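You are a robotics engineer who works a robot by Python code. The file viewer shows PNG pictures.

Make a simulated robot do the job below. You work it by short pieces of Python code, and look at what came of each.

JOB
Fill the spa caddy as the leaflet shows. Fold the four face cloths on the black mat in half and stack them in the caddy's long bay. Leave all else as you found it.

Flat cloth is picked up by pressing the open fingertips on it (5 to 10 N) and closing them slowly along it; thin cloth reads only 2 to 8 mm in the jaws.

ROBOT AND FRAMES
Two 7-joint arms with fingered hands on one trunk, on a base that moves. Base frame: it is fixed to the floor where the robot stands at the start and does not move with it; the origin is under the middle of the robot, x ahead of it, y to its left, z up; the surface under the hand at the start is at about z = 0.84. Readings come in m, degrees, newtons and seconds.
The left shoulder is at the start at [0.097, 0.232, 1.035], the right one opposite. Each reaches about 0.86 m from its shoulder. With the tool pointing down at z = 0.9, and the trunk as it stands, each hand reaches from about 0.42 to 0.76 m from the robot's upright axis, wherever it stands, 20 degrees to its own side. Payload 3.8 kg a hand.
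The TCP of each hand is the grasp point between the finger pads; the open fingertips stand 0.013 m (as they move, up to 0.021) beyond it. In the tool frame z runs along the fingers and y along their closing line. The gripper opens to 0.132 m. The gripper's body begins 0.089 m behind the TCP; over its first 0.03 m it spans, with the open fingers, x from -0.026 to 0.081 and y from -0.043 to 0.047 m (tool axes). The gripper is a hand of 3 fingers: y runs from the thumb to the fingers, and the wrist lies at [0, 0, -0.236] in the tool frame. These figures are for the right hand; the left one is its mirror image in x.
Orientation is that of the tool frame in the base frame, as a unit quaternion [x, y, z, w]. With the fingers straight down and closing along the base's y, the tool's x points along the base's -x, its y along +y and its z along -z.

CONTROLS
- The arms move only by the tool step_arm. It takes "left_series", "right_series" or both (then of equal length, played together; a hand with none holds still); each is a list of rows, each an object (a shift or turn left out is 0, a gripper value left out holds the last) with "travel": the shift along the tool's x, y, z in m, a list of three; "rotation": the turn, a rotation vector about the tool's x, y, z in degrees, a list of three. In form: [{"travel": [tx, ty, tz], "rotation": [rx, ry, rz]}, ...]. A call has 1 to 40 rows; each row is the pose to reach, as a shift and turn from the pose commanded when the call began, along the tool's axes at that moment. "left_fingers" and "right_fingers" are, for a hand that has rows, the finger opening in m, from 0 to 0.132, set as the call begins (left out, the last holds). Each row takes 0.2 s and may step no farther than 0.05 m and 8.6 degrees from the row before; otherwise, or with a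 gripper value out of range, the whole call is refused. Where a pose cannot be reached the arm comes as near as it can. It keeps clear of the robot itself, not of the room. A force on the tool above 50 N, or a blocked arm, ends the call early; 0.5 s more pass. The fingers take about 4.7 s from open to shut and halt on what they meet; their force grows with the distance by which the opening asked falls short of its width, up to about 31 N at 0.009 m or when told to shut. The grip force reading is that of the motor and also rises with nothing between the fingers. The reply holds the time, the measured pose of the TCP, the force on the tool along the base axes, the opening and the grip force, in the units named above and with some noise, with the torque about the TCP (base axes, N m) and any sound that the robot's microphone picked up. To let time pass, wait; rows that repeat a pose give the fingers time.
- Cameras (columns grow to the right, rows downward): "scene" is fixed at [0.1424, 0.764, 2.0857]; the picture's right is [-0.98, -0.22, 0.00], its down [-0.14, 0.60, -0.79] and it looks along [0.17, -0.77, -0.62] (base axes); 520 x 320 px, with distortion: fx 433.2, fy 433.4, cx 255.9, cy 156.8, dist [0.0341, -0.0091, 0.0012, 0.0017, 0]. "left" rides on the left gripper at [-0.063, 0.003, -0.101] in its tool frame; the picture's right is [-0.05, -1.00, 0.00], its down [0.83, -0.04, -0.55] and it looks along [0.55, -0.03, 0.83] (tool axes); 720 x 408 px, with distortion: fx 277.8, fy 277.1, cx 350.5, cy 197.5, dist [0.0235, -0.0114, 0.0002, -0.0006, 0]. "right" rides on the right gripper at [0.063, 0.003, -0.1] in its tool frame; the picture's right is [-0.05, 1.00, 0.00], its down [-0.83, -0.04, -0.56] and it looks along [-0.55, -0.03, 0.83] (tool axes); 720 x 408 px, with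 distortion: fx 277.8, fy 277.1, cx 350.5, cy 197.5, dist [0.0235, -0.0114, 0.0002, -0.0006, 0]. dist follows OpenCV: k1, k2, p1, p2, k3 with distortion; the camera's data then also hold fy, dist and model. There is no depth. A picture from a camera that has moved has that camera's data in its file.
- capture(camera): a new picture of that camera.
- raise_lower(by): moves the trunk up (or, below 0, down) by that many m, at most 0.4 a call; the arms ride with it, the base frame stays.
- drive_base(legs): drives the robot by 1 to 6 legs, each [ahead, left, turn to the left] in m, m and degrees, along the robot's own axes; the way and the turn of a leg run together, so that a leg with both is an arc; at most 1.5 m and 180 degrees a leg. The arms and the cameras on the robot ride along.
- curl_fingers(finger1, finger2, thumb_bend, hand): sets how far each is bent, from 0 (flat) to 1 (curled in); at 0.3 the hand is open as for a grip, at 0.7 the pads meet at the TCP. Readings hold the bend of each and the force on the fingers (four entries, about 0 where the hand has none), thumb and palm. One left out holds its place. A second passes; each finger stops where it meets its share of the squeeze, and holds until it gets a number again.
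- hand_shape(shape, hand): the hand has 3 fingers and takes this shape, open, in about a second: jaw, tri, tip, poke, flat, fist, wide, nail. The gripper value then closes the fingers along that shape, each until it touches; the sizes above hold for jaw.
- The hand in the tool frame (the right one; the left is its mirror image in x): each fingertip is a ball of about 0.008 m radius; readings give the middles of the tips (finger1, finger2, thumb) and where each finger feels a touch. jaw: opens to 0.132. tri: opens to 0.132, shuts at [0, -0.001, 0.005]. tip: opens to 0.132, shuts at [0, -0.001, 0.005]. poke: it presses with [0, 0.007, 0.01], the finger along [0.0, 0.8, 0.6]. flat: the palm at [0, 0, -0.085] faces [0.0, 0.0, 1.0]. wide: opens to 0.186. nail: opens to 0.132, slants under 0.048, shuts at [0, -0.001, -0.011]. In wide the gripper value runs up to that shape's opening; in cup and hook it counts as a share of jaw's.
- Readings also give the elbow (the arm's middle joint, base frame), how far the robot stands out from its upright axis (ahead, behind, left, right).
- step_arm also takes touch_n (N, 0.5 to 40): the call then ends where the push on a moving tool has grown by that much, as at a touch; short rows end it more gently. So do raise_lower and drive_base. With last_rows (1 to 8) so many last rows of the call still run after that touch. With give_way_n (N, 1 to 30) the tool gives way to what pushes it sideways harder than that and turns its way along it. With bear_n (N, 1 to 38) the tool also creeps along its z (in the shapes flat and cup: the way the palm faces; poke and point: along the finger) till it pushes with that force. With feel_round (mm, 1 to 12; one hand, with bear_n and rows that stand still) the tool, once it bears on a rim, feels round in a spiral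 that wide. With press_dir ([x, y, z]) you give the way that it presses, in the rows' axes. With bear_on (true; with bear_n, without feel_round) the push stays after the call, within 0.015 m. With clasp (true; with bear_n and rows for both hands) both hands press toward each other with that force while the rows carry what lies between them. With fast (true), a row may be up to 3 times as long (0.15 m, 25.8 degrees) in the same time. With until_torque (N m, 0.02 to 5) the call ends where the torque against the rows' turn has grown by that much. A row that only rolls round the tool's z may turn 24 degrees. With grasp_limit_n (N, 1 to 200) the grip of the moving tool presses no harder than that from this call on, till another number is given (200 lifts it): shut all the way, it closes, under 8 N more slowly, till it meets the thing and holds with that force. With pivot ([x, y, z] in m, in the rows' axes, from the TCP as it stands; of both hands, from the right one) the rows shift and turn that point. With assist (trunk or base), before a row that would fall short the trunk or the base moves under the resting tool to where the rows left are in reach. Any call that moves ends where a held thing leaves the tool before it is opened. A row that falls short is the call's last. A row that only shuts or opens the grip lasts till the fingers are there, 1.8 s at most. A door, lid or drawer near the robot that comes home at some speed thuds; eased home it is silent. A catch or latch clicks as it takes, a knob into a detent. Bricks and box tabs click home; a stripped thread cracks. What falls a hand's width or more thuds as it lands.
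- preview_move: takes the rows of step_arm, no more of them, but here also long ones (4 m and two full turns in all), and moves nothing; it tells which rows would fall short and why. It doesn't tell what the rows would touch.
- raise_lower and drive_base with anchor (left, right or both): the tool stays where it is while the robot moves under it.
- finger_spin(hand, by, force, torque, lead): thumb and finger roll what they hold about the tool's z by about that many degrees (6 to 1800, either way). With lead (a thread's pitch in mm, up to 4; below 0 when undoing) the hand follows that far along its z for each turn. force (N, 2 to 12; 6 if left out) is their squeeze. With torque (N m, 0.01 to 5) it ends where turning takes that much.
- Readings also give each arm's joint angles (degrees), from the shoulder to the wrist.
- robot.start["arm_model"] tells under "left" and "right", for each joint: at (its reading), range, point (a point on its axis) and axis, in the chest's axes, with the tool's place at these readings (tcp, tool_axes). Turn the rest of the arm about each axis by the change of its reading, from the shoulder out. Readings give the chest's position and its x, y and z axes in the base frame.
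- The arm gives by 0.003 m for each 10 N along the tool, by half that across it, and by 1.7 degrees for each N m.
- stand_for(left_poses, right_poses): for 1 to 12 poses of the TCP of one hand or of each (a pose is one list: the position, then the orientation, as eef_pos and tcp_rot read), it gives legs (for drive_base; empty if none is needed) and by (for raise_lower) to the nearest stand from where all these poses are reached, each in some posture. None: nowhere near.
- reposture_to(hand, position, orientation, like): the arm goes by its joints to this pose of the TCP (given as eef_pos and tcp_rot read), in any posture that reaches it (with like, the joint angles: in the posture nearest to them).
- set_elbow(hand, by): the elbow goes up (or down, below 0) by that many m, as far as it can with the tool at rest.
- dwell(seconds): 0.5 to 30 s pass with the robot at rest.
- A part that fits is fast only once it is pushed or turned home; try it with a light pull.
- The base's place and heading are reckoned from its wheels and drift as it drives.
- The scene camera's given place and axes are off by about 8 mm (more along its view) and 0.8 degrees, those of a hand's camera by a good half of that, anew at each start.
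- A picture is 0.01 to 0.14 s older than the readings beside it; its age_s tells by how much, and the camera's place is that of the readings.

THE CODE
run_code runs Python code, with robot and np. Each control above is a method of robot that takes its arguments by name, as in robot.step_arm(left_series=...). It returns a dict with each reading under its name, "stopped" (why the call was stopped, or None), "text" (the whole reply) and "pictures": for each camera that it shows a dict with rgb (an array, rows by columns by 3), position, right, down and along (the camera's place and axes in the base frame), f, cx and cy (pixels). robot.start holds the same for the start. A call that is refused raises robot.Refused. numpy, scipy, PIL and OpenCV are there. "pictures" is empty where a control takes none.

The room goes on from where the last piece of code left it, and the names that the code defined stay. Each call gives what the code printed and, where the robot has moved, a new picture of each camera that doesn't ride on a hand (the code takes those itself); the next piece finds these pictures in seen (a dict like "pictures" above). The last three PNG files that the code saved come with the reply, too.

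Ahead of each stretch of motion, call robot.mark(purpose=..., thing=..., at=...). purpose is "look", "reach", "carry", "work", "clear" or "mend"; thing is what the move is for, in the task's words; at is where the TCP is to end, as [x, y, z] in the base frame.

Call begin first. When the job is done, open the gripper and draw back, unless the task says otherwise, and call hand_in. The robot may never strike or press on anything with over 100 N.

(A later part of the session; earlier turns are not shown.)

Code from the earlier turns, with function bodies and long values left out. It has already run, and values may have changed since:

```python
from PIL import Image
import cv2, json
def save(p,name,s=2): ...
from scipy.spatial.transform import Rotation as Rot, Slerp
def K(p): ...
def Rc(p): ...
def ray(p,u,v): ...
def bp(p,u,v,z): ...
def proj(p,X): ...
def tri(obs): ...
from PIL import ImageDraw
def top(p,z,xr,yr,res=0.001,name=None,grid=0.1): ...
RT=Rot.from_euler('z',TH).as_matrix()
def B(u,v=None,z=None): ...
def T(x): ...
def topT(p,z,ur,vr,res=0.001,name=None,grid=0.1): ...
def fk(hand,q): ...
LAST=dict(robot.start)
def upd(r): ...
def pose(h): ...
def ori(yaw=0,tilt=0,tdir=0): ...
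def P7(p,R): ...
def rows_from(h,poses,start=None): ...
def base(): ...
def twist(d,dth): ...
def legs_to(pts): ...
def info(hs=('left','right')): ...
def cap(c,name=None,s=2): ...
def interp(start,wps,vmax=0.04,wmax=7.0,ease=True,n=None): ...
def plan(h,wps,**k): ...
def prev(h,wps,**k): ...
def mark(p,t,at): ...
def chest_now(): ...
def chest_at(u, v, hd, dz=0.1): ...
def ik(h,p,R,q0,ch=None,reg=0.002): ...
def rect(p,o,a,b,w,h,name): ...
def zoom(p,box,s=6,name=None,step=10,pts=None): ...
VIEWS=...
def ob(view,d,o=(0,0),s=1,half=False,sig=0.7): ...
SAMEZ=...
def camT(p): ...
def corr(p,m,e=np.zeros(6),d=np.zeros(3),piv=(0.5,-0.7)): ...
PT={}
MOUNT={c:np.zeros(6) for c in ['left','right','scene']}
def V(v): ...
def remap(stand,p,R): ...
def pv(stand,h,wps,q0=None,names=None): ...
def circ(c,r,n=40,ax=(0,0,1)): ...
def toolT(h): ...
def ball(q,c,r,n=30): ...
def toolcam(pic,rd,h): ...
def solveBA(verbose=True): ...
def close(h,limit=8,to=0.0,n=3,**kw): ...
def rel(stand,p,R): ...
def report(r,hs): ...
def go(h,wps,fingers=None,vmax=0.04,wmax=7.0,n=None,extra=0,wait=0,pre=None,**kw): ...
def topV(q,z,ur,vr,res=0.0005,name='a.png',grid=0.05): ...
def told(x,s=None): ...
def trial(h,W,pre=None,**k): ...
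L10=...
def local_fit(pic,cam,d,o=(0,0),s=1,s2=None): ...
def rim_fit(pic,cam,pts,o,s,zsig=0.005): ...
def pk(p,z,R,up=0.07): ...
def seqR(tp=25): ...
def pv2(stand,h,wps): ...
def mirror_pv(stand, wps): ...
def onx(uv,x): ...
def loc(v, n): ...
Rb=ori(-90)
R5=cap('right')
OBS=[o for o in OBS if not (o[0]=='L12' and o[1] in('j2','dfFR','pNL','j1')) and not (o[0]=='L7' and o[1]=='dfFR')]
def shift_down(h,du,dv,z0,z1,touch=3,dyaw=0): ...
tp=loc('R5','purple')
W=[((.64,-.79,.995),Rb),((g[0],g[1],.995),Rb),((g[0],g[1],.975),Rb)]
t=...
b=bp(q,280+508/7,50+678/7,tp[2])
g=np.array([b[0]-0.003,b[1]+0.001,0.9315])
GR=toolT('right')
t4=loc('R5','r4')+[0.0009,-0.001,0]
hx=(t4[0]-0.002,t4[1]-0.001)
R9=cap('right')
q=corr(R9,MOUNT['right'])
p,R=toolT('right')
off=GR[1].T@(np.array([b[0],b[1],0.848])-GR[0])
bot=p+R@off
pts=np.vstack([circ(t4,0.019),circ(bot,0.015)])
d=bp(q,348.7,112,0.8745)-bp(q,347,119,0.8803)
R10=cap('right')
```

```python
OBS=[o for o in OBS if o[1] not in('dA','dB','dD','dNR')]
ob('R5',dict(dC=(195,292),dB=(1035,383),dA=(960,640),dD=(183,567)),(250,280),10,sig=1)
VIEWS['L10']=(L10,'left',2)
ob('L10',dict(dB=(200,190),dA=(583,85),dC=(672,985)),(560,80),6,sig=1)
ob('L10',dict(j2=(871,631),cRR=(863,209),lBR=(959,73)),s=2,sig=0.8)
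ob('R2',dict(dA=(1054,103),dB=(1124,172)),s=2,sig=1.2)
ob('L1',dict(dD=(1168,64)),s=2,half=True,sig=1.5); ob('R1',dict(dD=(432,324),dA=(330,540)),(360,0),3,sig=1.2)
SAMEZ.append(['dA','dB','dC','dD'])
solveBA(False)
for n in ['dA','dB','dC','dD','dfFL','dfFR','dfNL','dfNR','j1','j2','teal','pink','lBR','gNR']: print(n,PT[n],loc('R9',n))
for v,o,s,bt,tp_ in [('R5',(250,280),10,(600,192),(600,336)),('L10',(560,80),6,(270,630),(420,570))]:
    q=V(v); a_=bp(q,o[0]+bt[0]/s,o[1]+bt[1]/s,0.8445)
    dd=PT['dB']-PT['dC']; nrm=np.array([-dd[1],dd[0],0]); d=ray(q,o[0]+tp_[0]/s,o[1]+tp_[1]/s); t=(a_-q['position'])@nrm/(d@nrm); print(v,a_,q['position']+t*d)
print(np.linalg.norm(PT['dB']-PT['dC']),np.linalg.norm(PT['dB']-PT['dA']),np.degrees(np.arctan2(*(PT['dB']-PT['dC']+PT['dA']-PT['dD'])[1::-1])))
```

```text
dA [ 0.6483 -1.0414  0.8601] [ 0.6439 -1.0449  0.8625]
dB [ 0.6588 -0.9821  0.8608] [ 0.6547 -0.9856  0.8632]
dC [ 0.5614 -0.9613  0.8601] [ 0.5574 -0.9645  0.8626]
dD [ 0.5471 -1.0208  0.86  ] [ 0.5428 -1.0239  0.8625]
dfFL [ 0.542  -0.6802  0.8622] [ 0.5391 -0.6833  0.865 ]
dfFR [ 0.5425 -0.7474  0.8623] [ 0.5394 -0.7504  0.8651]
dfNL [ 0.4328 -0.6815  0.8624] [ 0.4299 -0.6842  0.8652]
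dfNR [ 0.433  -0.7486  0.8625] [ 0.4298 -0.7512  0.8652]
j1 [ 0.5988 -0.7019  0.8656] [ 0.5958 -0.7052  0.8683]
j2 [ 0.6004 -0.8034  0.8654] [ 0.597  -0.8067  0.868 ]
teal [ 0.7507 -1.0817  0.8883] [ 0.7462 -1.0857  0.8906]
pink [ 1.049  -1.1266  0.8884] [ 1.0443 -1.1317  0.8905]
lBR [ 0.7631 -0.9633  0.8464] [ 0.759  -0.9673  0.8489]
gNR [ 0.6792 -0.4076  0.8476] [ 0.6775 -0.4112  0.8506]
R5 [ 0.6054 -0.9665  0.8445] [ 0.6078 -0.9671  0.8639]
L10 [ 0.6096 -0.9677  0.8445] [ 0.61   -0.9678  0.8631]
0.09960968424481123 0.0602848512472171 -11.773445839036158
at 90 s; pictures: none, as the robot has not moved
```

```python
p,R=toolT('right')
dc=np.mean([loc('R9',n) for n in ['dA','dB','dC','dD']],0); yd=-11.8; Rd=ori(-90+yd)
W=[((.63,-.95,.985),ori(-97)),((dc[0],dc[1],.96),Rd),((dc[0],dc[1],.915),Rd)]
t=trial('right',W+[((dc[0],dc[1],.865),Rd),((dc[0],dc[1],.92),Rd),((.485,-.717,.93),ori(-90)),((.485,-.717,.875),ori(-90))],pre=[(p+[0,0,.04],Rb)]); print(t)
if 'short' not in t:
    mark('reach','soap dish',(dc[0],dc[1],.865))
    go('right',W,pre=[(p+[0,0,.038],Rb)],fingers=0.12,wait=2,vmax=0.024)
    R11=cap('right'); zoom(R11,(0,0,720,408),2,'right.png')
```

```text
every row is in reach
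t 95.8 baseT [ 0.1953 -0.9482] 26.5 stopped None
right T [ 0.6    -1.0056  0.9152] z [-0. -0. -1.] y [ 0.98 -0.2  -0.  ] gap 0.1205 gf 0.0 F [-0.6, -0.3, 0.1] q [94.7, 87.7, -67.5, 139.9, 97.2, -83.6, 113.0]
at 96 s; pictures: scene, right.png
```

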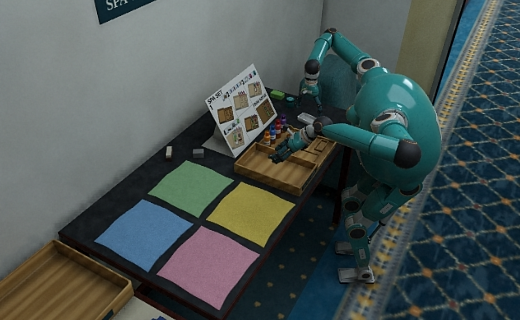

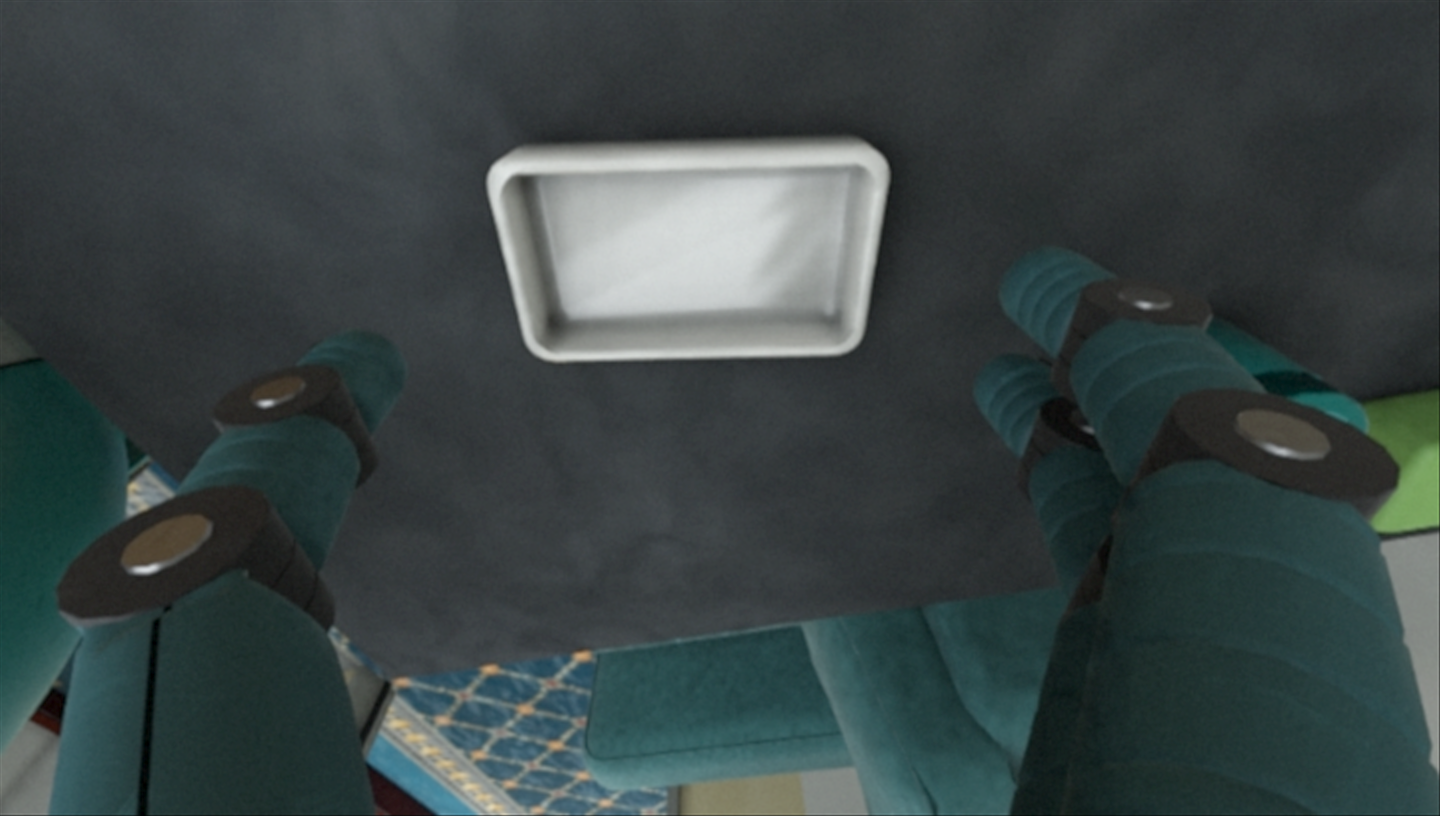

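```python
def topR(q,z,c,yaw,half=(0.08,0.08),res=0.0002,name='a.png',boxes=()):
    """top view centred on c, picture-up = azimuth yaw; ticks each 10 mm"""
    a=np.radians(yaw); e1=np.array([np.cos(a),np.sin(a),0]); e2=np.array([-np.sin(a),np.cos(a),0])
    xs=np.arange(half[0],-half[0],-res); ys=np.arange(half[1],-half[1],-res); X,Y=np.meshgrid(xs,ys,indexing='ij')
    Pw=np.array([c[0],c[1],z])+X.reshape(-1,1)*e1+Y.reshape(-1,1)*e2
    uv=proj(q,Pw).reshape(X.shape+(2,)).astype(np.float32)
    im=cv2.remap(q['rgb'],uv[...,0],uv[...,1],cv2.INTER_CUBIC); im=(255*(im/255.)**0.8).astype(np.uint8)
    I=Image.fromarray(im); d=ImageDraw.Draw(I); cx,cy=half[1]/res,half[0]/res
    d.line([(cx-8,cy),(cx+8,cy)],fill=(255,0,0)); d.line([(cx,cy-8),(cx,cy+8)],fill=(255,0,0))
    for l,w in boxes: d.rectangle([cx-w/2/res,cy-l/2/res,cx+w/2/res,cy+l/2/res],outline=(255,0,0))
    if name: I.save(name)
    return I
q=corr(R11,MOUNT['right']); topR(q,0.864,dc,yd,(0.08,0.08),boxes=[(0.1,0.06)]); print(dc)
```

```text
[ 0.5997 -1.0047  0.8627]
at 96 s; pictures: a.png
```

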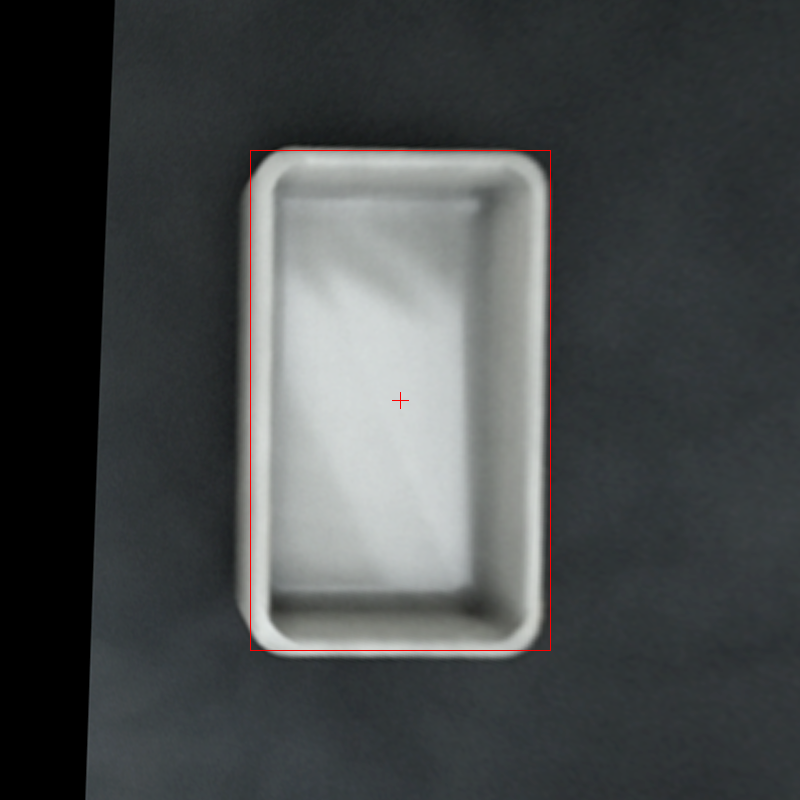

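```python
yd=-12.2; Rd=ori(-90+yd); g=np.array([dc[0],dc[1]+0.001,0.865])
go('right',[(g,Rd)],fingers=0.112,vmax=0.014)
close('right',10,n=1); print(LAST.get('right_touch')); GR=toolT('right'); R12=cap('right')
q=corr(R12,MOUNT['right']); topR(q,0.867,GR[0],yd,(0.07,0.06),boxes=[(0.1,0.058)],name='b.png')
fc=np.mean([loc('R5',n) for n in ['dfFL','dfFR','dfNL','dfNR']],0); print(fc)
yc=np.degrees(np.arctan2(*(loc('R5','dfFL')-loc('R5','dfNL')+loc('R5','dfFR')-loc('R5','dfNR'))[1::-1])); print(yc)
```

```text
t 97.4 baseT [ 0.1953 -0.9482] 26.5 stopped None
right T [ 0.5995 -1.004   0.8645] z [-0. -0. -1.] y [ 0.98 -0.2  -0.  ] gap 0.1111 gf 0.0 F [-0.5, 0.0, 0.3] q [88.2, 84.5, -71.1, 139.6, 87.5, -79.8, 114.8]
t 99.0 baseT [ 0.1953 -0.9482] 26.5 stopped None
right T [ 0.5996 -1.0039  0.8648] z [-0. -0. -1.] y [ 0.98 -0.2  -0.  ] gap 0.093 gf 9.8 F [-0.3, -0.2, 0.2] q [88.2, 84.5, -71.1, 139.6, 87.5, -79.8, 114.7]
   tips [[0.012, 0.054, 0.0044], [-0.0117, 0.0532, 0.0045], [-0.0001, -0.0592, 0.0038]] [5.4, 4.6, 0.0, 0.1, 9.9, 0.0]
[[0.0115, 0.048, 0.005], [-0.01, 0.0469, 0.005], [0.0, -0.0517, 0.0019]]
[ 0.4853 -0.7176  0.8641]
0.15194425750000176
at 99 s; pictures: scene, b.png
```

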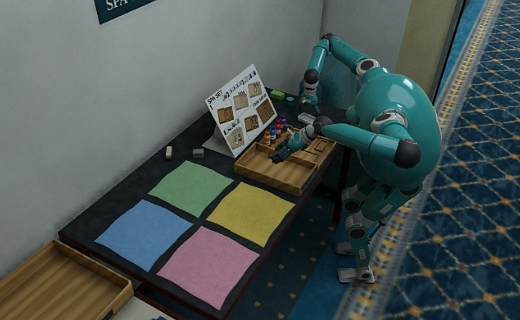

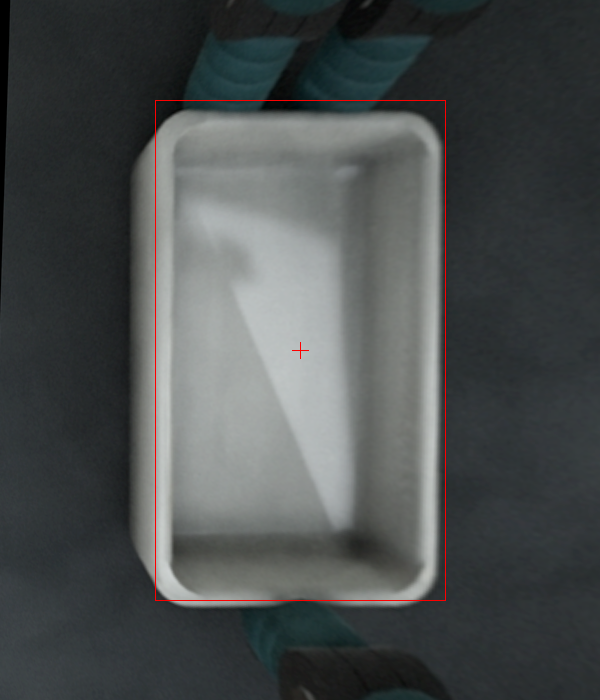

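```python
Rf=ori(-90+0.2)
mark('carry','soap dish',(fc[0],fc[1],.876))
go('right',[((.595,-.995,.912),Rd),((.51,-.78,.922),ori(-92)),((fc[0]+.0017,fc[1],.912),Rf),((fc[0]+.0017,fc[1],.892),Rf)],vmax=0.028)
R13=cap('right'); zoom(R13,(0,0,720,408),2,'right.png')
q=corr(R13,MOUNT['right']); p,R=toolT('right')
I1=topR(q,0.865,p,0,(0.08,0.06),boxes=[(0.1095,0.067)],name=None); I2=topR(q,p[2]+0.001,p,0,(0.08,0.06),boxes=[(0.1,0.058)],name=None)
Image.fromarray(np.hstack([np.array(I1),np.array(I2)])).save('a.png')
```

```text
t 102.4 baseT [ 0.1953 -0.9482] 26.5 stopped None
right T [ 0.4883 -0.717   0.8927] z [ 0.01  0.01 -1.  ] y [ 1.   -0.    0.01] gap 0.0924 gf 10.0 F [-0.6, 0.1, -0.5] q [110.2, 26.7, -75.1, 104.8, 90.1, -88.6, 128.2]
at 102 s; pictures: scene, right.png, a.png
```

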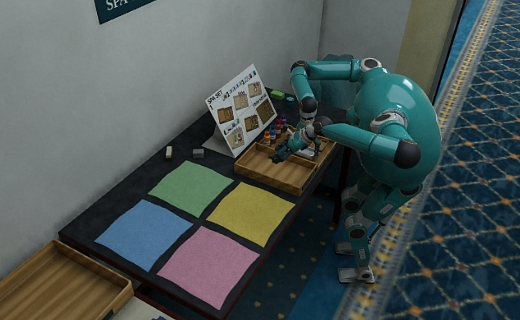

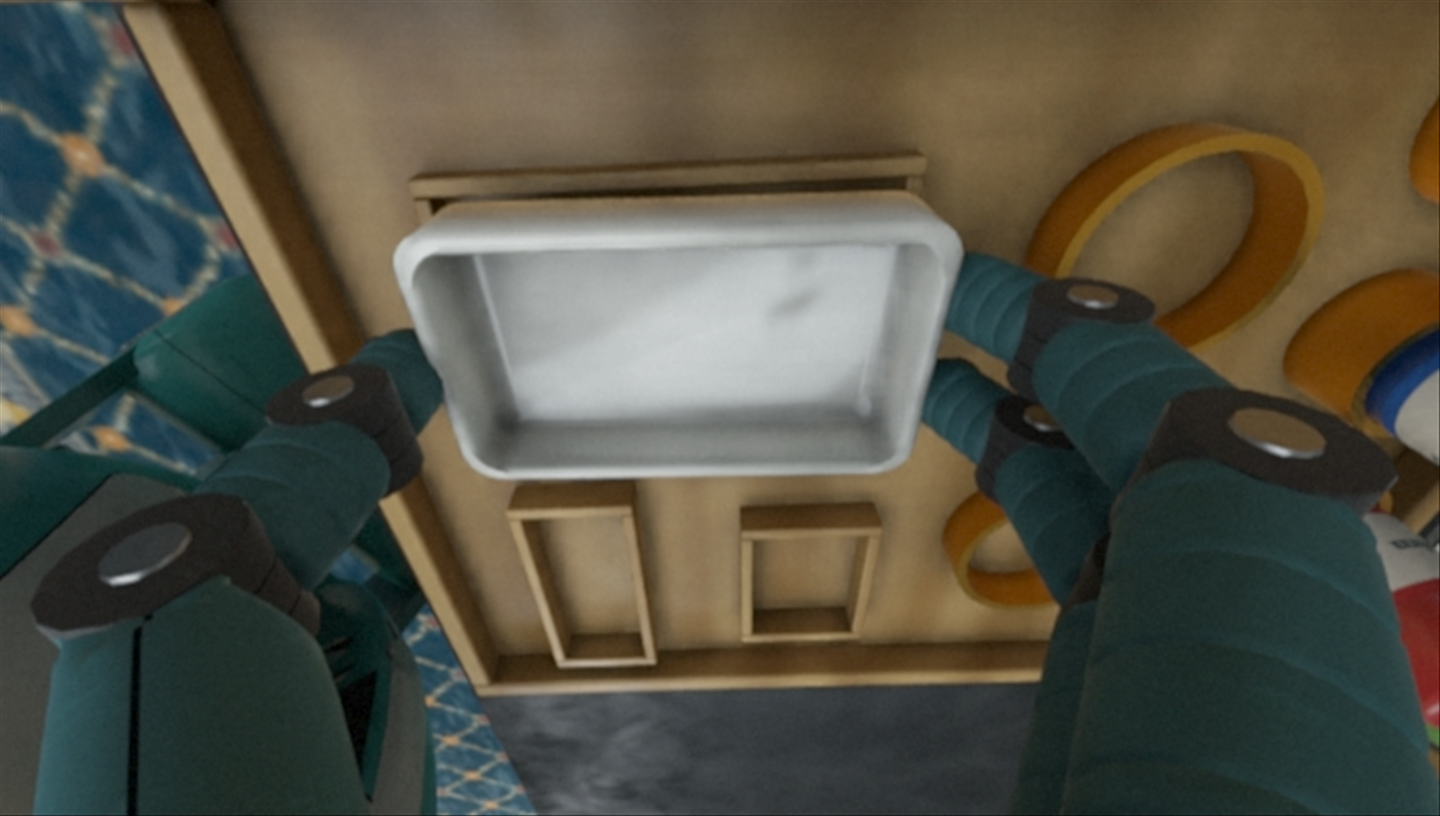

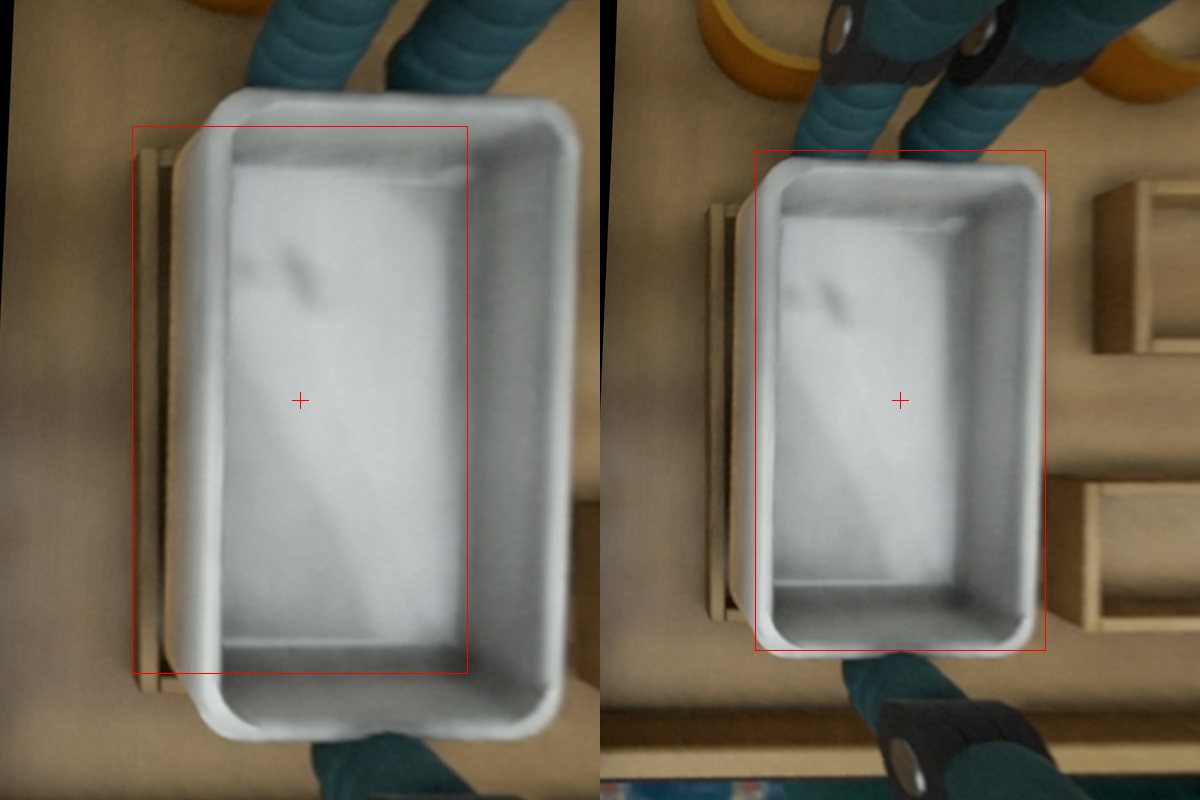

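```python
shift_down('right',-.0024,-.0014,.890,.870,dyaw=1.1)
R14=cap('right'); q=corr(R14,MOUNT['right']); p,R=toolT('right'); print(LAST.get('right_touch'))
zoom(R14,(170,50,520,270),4,'a.png')
```

```text
t 104.0 baseT [ 0.1953 -0.9481] 26.5 stopped stopped in row 6 (right hand): the force on the tool changed by as much as was asked; the commanded pose now lies on the row's line, as far along as the tool got
right T [ 0.4861 -0.7186  0.8815] z [ 0.    0.01 -1.  ] y [1.   0.02 0.  ] gap 0.0922 gf 10.2 F [-0.5, -0.2, -0.4] q [109.1, 26.4, -75.9, 105.3, 88.7, -87.9, 127.7]
[[0.0122, 0.0478, 0.0051], [-0.0114, 0.0469, 0.0049], [0.0005, -0.0522, 0.0015]]
at 104 s; pictures: scene, a.png
```

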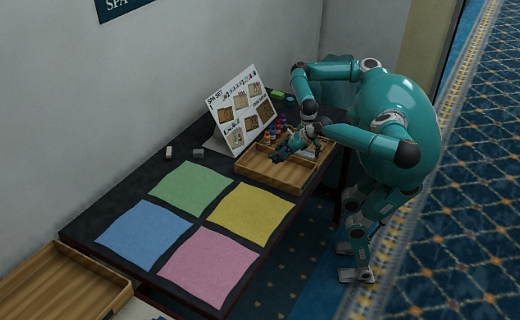

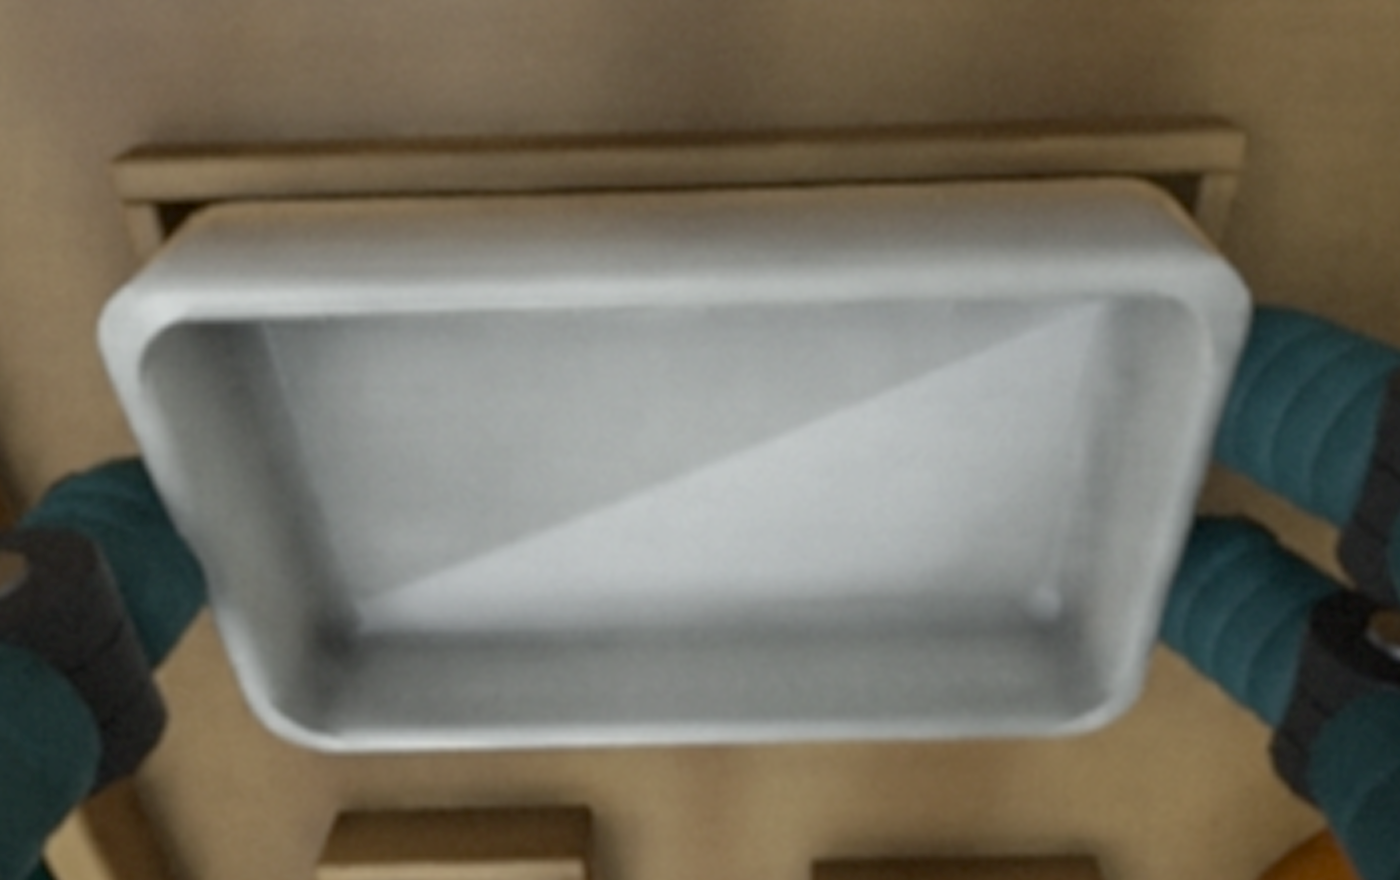

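```python
zf=np.mean([loc('R5',n) for n in ['dfFL','dfFR','dfNL','dfNR']],0)
I0=topR(corr(R5,MOUNT['right']),zf[2],zf,0,(0.06,0.04),res=0.000125,boxes=[(0.1,0.06)],name=None)
I1=topR(q,0.8645,p,0,(0.06,0.04),res=0.000125,name=None); I2=topR(q,p[2]+0.001,p,0,(0.06,0.04),res=0.000125,name=None)
Image.fromarray(np.hstack([np.array(I0),np.array(I1),np.array(I2)])).save('a.png'); print(LAST['right_wrist_torque'],LAST['right_fingertips'])
```

```text
[0.03, -0.07, 0.0] [[0.0124, 0.0533, 0.0053], [-0.0117, 0.0532, 0.0045], [-0.0001, -0.0592, 0.0038]]
at 104 s; pictures: a.png
```

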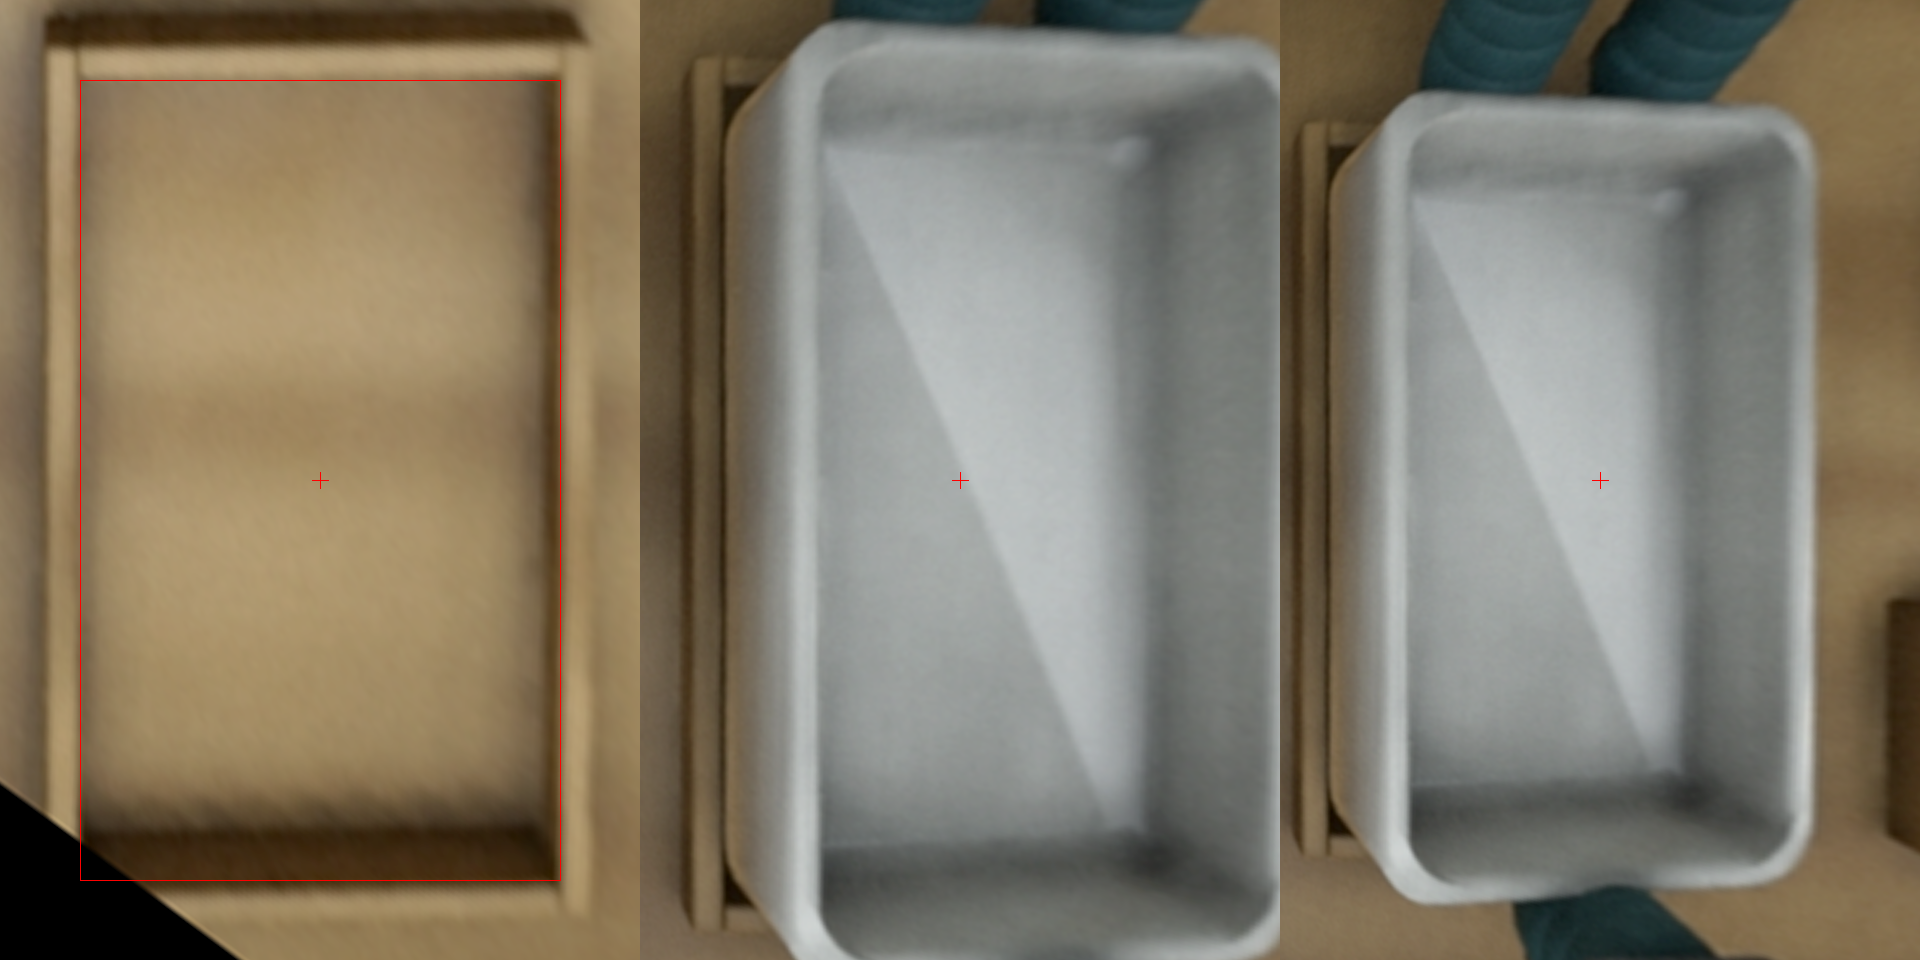

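```python
shift_down('right',0,-.0014,.8818,.870)
R15=cap('right'); q=corr(R15,MOUNT['right']); p,R=toolT('right'); print(LAST.get('right_touch'),LAST['right_fingertips'])
I1=topR(q,0.8645,p,0,(0.06,0.04),res=0.000125,name=None); I2=topR(q,p[2]+0.001,p,0,(0.06,0.04),res=0.000125,name=None)
Image.fromarray(np.hstack([np.array(I1),np.array(I2)])).save('a.png')
```

```text
t 105.2 baseT [ 0.1953 -0.9481] 26.5 stopped stopped in row 4 (right hand): the force on the tool changed by as much as was asked; the commanded pose now lies on the row's line, as far along as the tool got
right T [ 0.486  -0.7199  0.8794] z [ 0.    0.01 -1.  ] y [1.   0.02 0.  ] gap 0.092 gf 10.2 F [-0.5, 0.0, 1.1] q [108.8, 26.6, -76.0, 105.7, 88.4, -87.7, 127.9]
[[0.0122, 0.0479, 0.0045], [-0.0113, 0.0471, 0.0053], [0.0007, -0.052, 0.0026]] [[0.0121, 0.0544, 0.005], [-0.0117, 0.0532, 0.0045], [-0.0001, -0.0592, 0.0038]]
at 105 s; pictures: scene, a.png
```

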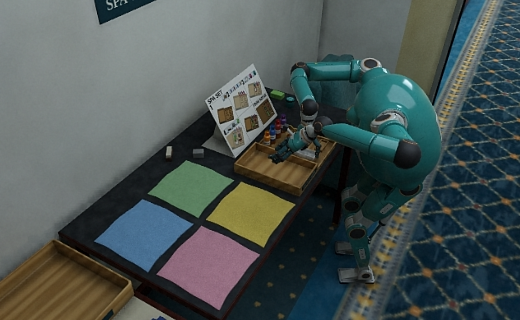

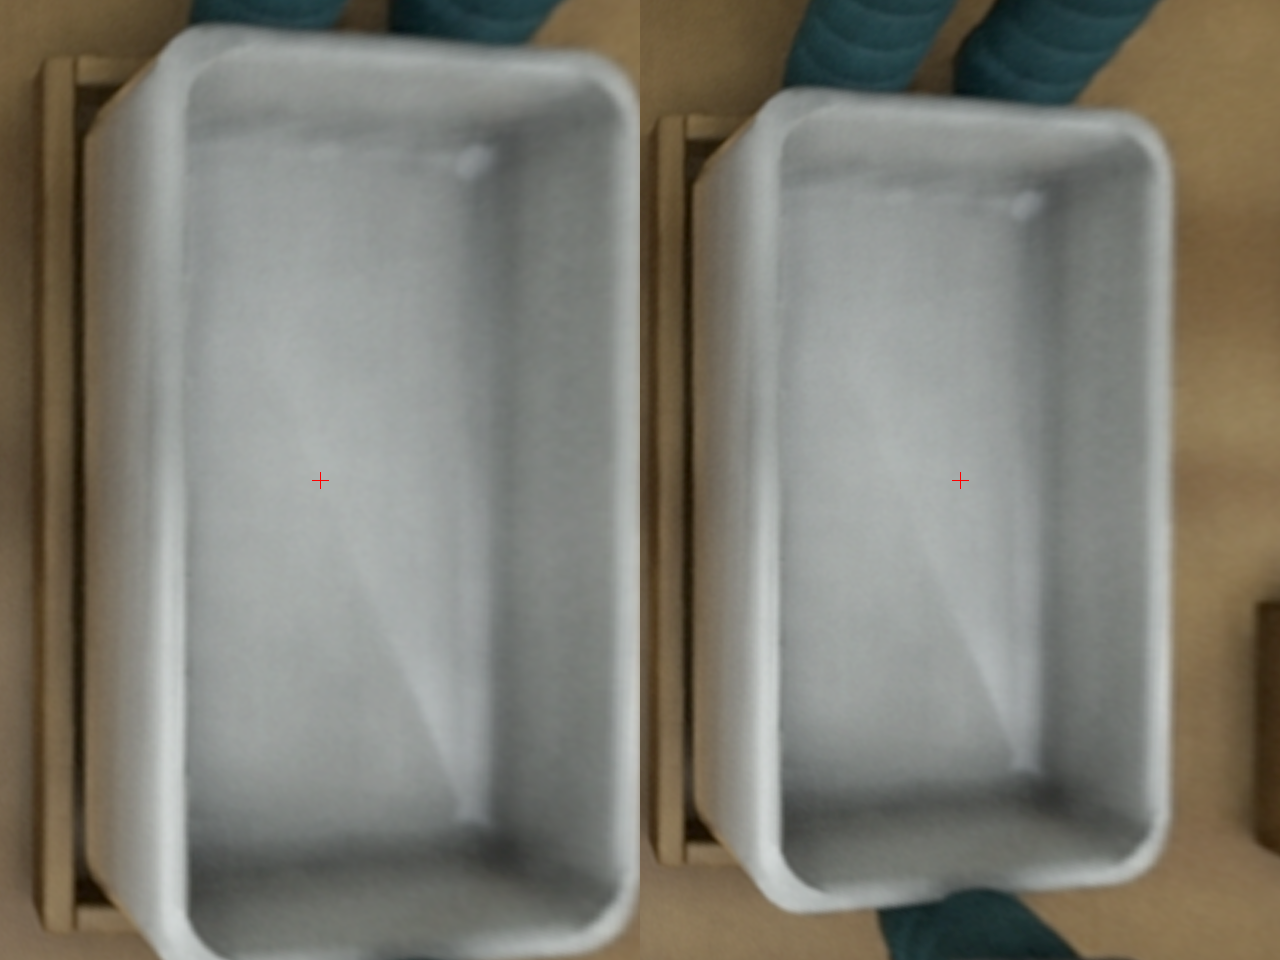

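```python
mark('mend','soap dish',(p[0],p[1],.877))
Rl=RT@Rot.from_euler('x',-6.5,degrees=True).as_matrix()@R
go('right',[((p[0]+.0008,p[1],.8855),Rl)],n=3)
R16=cap('right'); q=corr(R16,MOUNT['right']); p,R=toolT('right'); print(LAST.get('right_touch'))
I1=topR(q,0.8655,p,0,(0.06,0.04),res=0.000125,name=None); I2=topR(q,p[2]+0.001,p,0,(0.06,0.04),res=0.000125,name=None)
Image.fromarray(np.hstack([np.array(I1),np.array(I2)])).save('a.png')
```

```text
t 106.3 baseT [ 0.1953 -0.9481] 26.5 stopped None
right T [ 0.4866 -0.72    0.8853] z [ 0.01 -0.11 -0.99] y [1.   0.02 0.  ] gap 0.0922 gf 9.8 F [-0.6, 0.0, -0.5] q [110.8, 23.0, -76.4, 99.0, 93.5, -92.7, 124.7]
[[0.0115, 0.0483, 0.0052], [-0.0103, 0.0462, 0.005], [0.0001, -0.0516, 0.0019]]
at 106 s; pictures: scene, a.png
```

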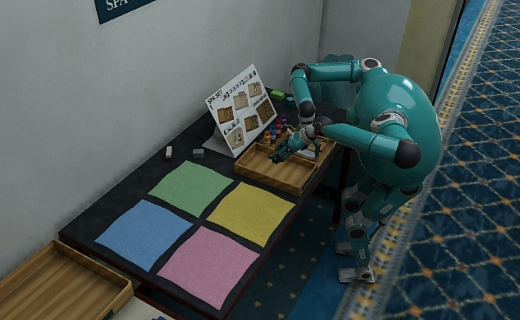

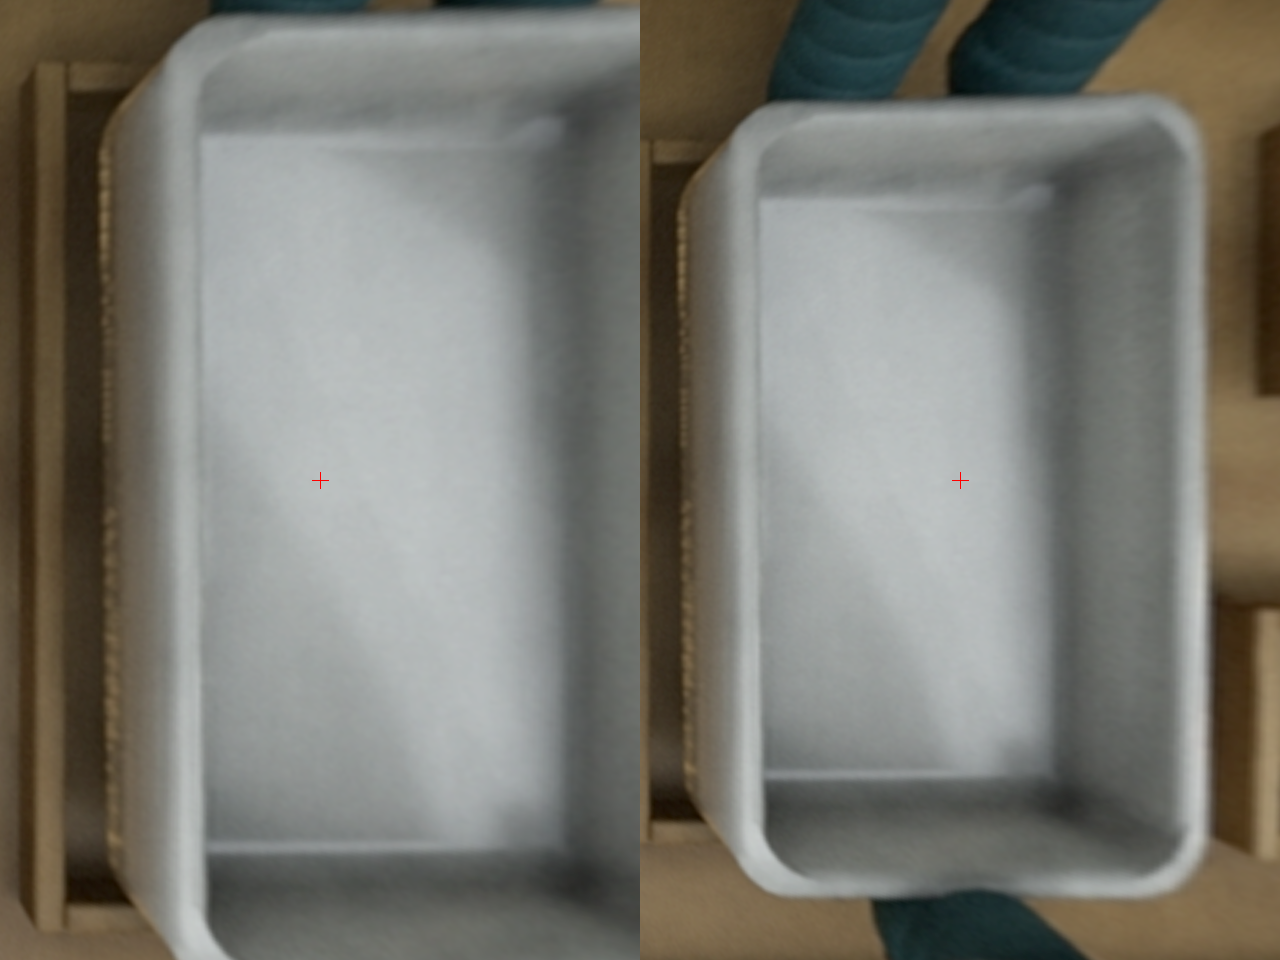

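```python
mark('carry','soap dish',(p[0],p[1]+.0013,.877))
shift_down('right',0,.0013,.8845,.872,dyaw=-0.6)
R17=cap('right'); q=corr(R17,MOUNT['right']); p,R=toolT('right'); print(LAST.get('right_touch'))
I1=topR(q,0.8655,p,0,(0.06,0.04),res=0.000125,name=None); I2=topR(q,p[2]+0.001,p,0,(0.06,0.04),res=0.000125,name=None)
Image.fromarray(np.hstack([np.array(I1),np.array(I2)])).save('a.png')
```

```text
t 107.8 baseT [ 0.1953 -0.9481] 26.5 stopped stopped in row 5 (right hand): the force on the tool changed by as much as was asked; the commanded pose now lies on the row's line, as far along as the tool got
right T [ 0.487  -0.7187  0.8756] z [ 0.   -0.11 -0.99] y [1.   0.01 0.  ] gap 0.0922 gf 9.9 F [-0.4, 0.4, 1.1] q [109.9, 22.6, -77.0, 98.6, 92.4, -92.0, 125.3]
[[0.0116, 0.0478, 0.006], [-0.0116, 0.0473, 0.0053], [-0.0003, -0.0524, 0.0019]]
at 108 s; pictures: scene, a.png
```

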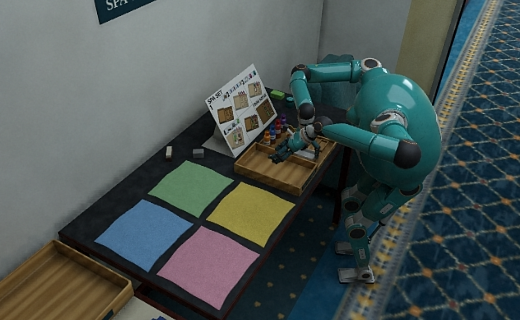

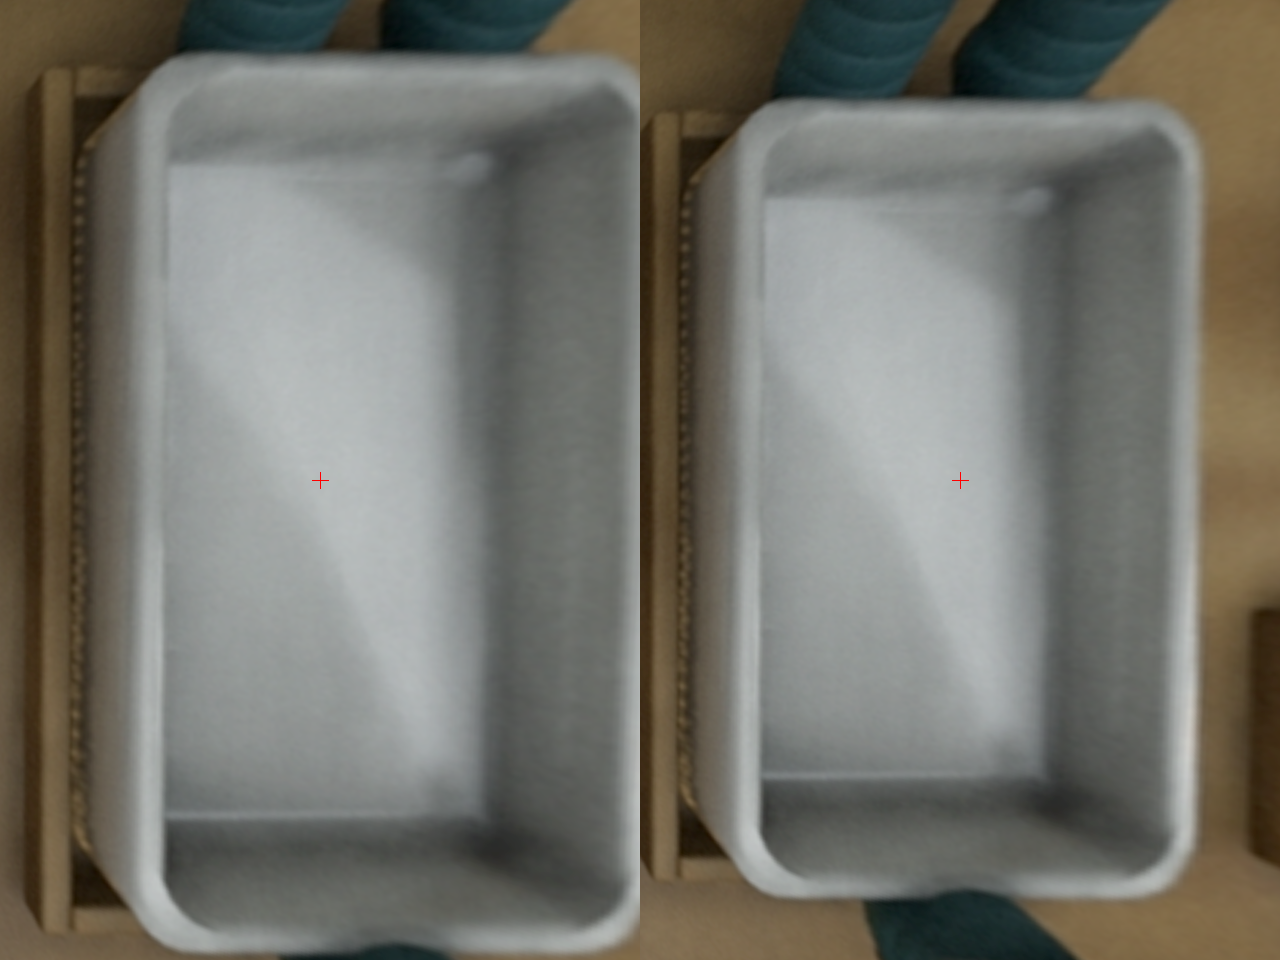

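```python
mark('clear','soap dish',(p[0],p[1],.93))
go('right',None,pre=[(p+[0,0,.05],RT@R)],fingers=0.108,wait=3)
R18=cap('right'); zoom(R18,(150,30,570,300),3,'b.png')
tt=loc('R9','teal'); R0o=ori(0)
mark('reach','teal jar',(tt[0],tt[1],.887))
go('right',[((.55,-.83,.98),ori(-65)),((.71,-1.05,.98),ori(-10)),((tt[0],tt[1]-.002,.96),R0o),((tt[0],tt[1]-.002,.935),R0o)],fingers=0.062,vmax=0.035)
R19=cap('right'); zoom(R19,(0,0,720,408),2,'right.png')
q=corr(R19,MOUNT['right'])
zoom(R19,(270,40,430,200),6,'a.png',pts=proj(q,np.vstack([circ(tt,0.023),circ(tt-[0,0,.043],0.023)]))); print(tt)
```

```text
t 110.7 baseT [ 0.1953 -0.9482] 26.5 stopped None
right T [ 0.4873 -0.7179  0.9258] z [ 0.   -0.11 -0.99] y [1.   0.01 0.  ] gap 0.1071 gf 0.0 F [-0.8, 0.1, 0.2] q [113.9, 23.7, -72.8, 98.4, 97.1, -96.1, 125.3]
t 114.3 baseT [ 0.1953 -0.9482] 26.5 stopped None
right T [ 0.7456 -1.0884  0.9351] z [-0. -0. -1.] y [-0.  1. -0.] gap 0.0617 gf 0.0 F [-0.5, 0.2, 0.3] q [79.3, 96.5, -53.4, 113.3, 100.0, -88.0, -24.6]
[ 0.7462 -1.0857  0.8906]
at 114 s; pictures: scene, b.png, right.png, a.png
```

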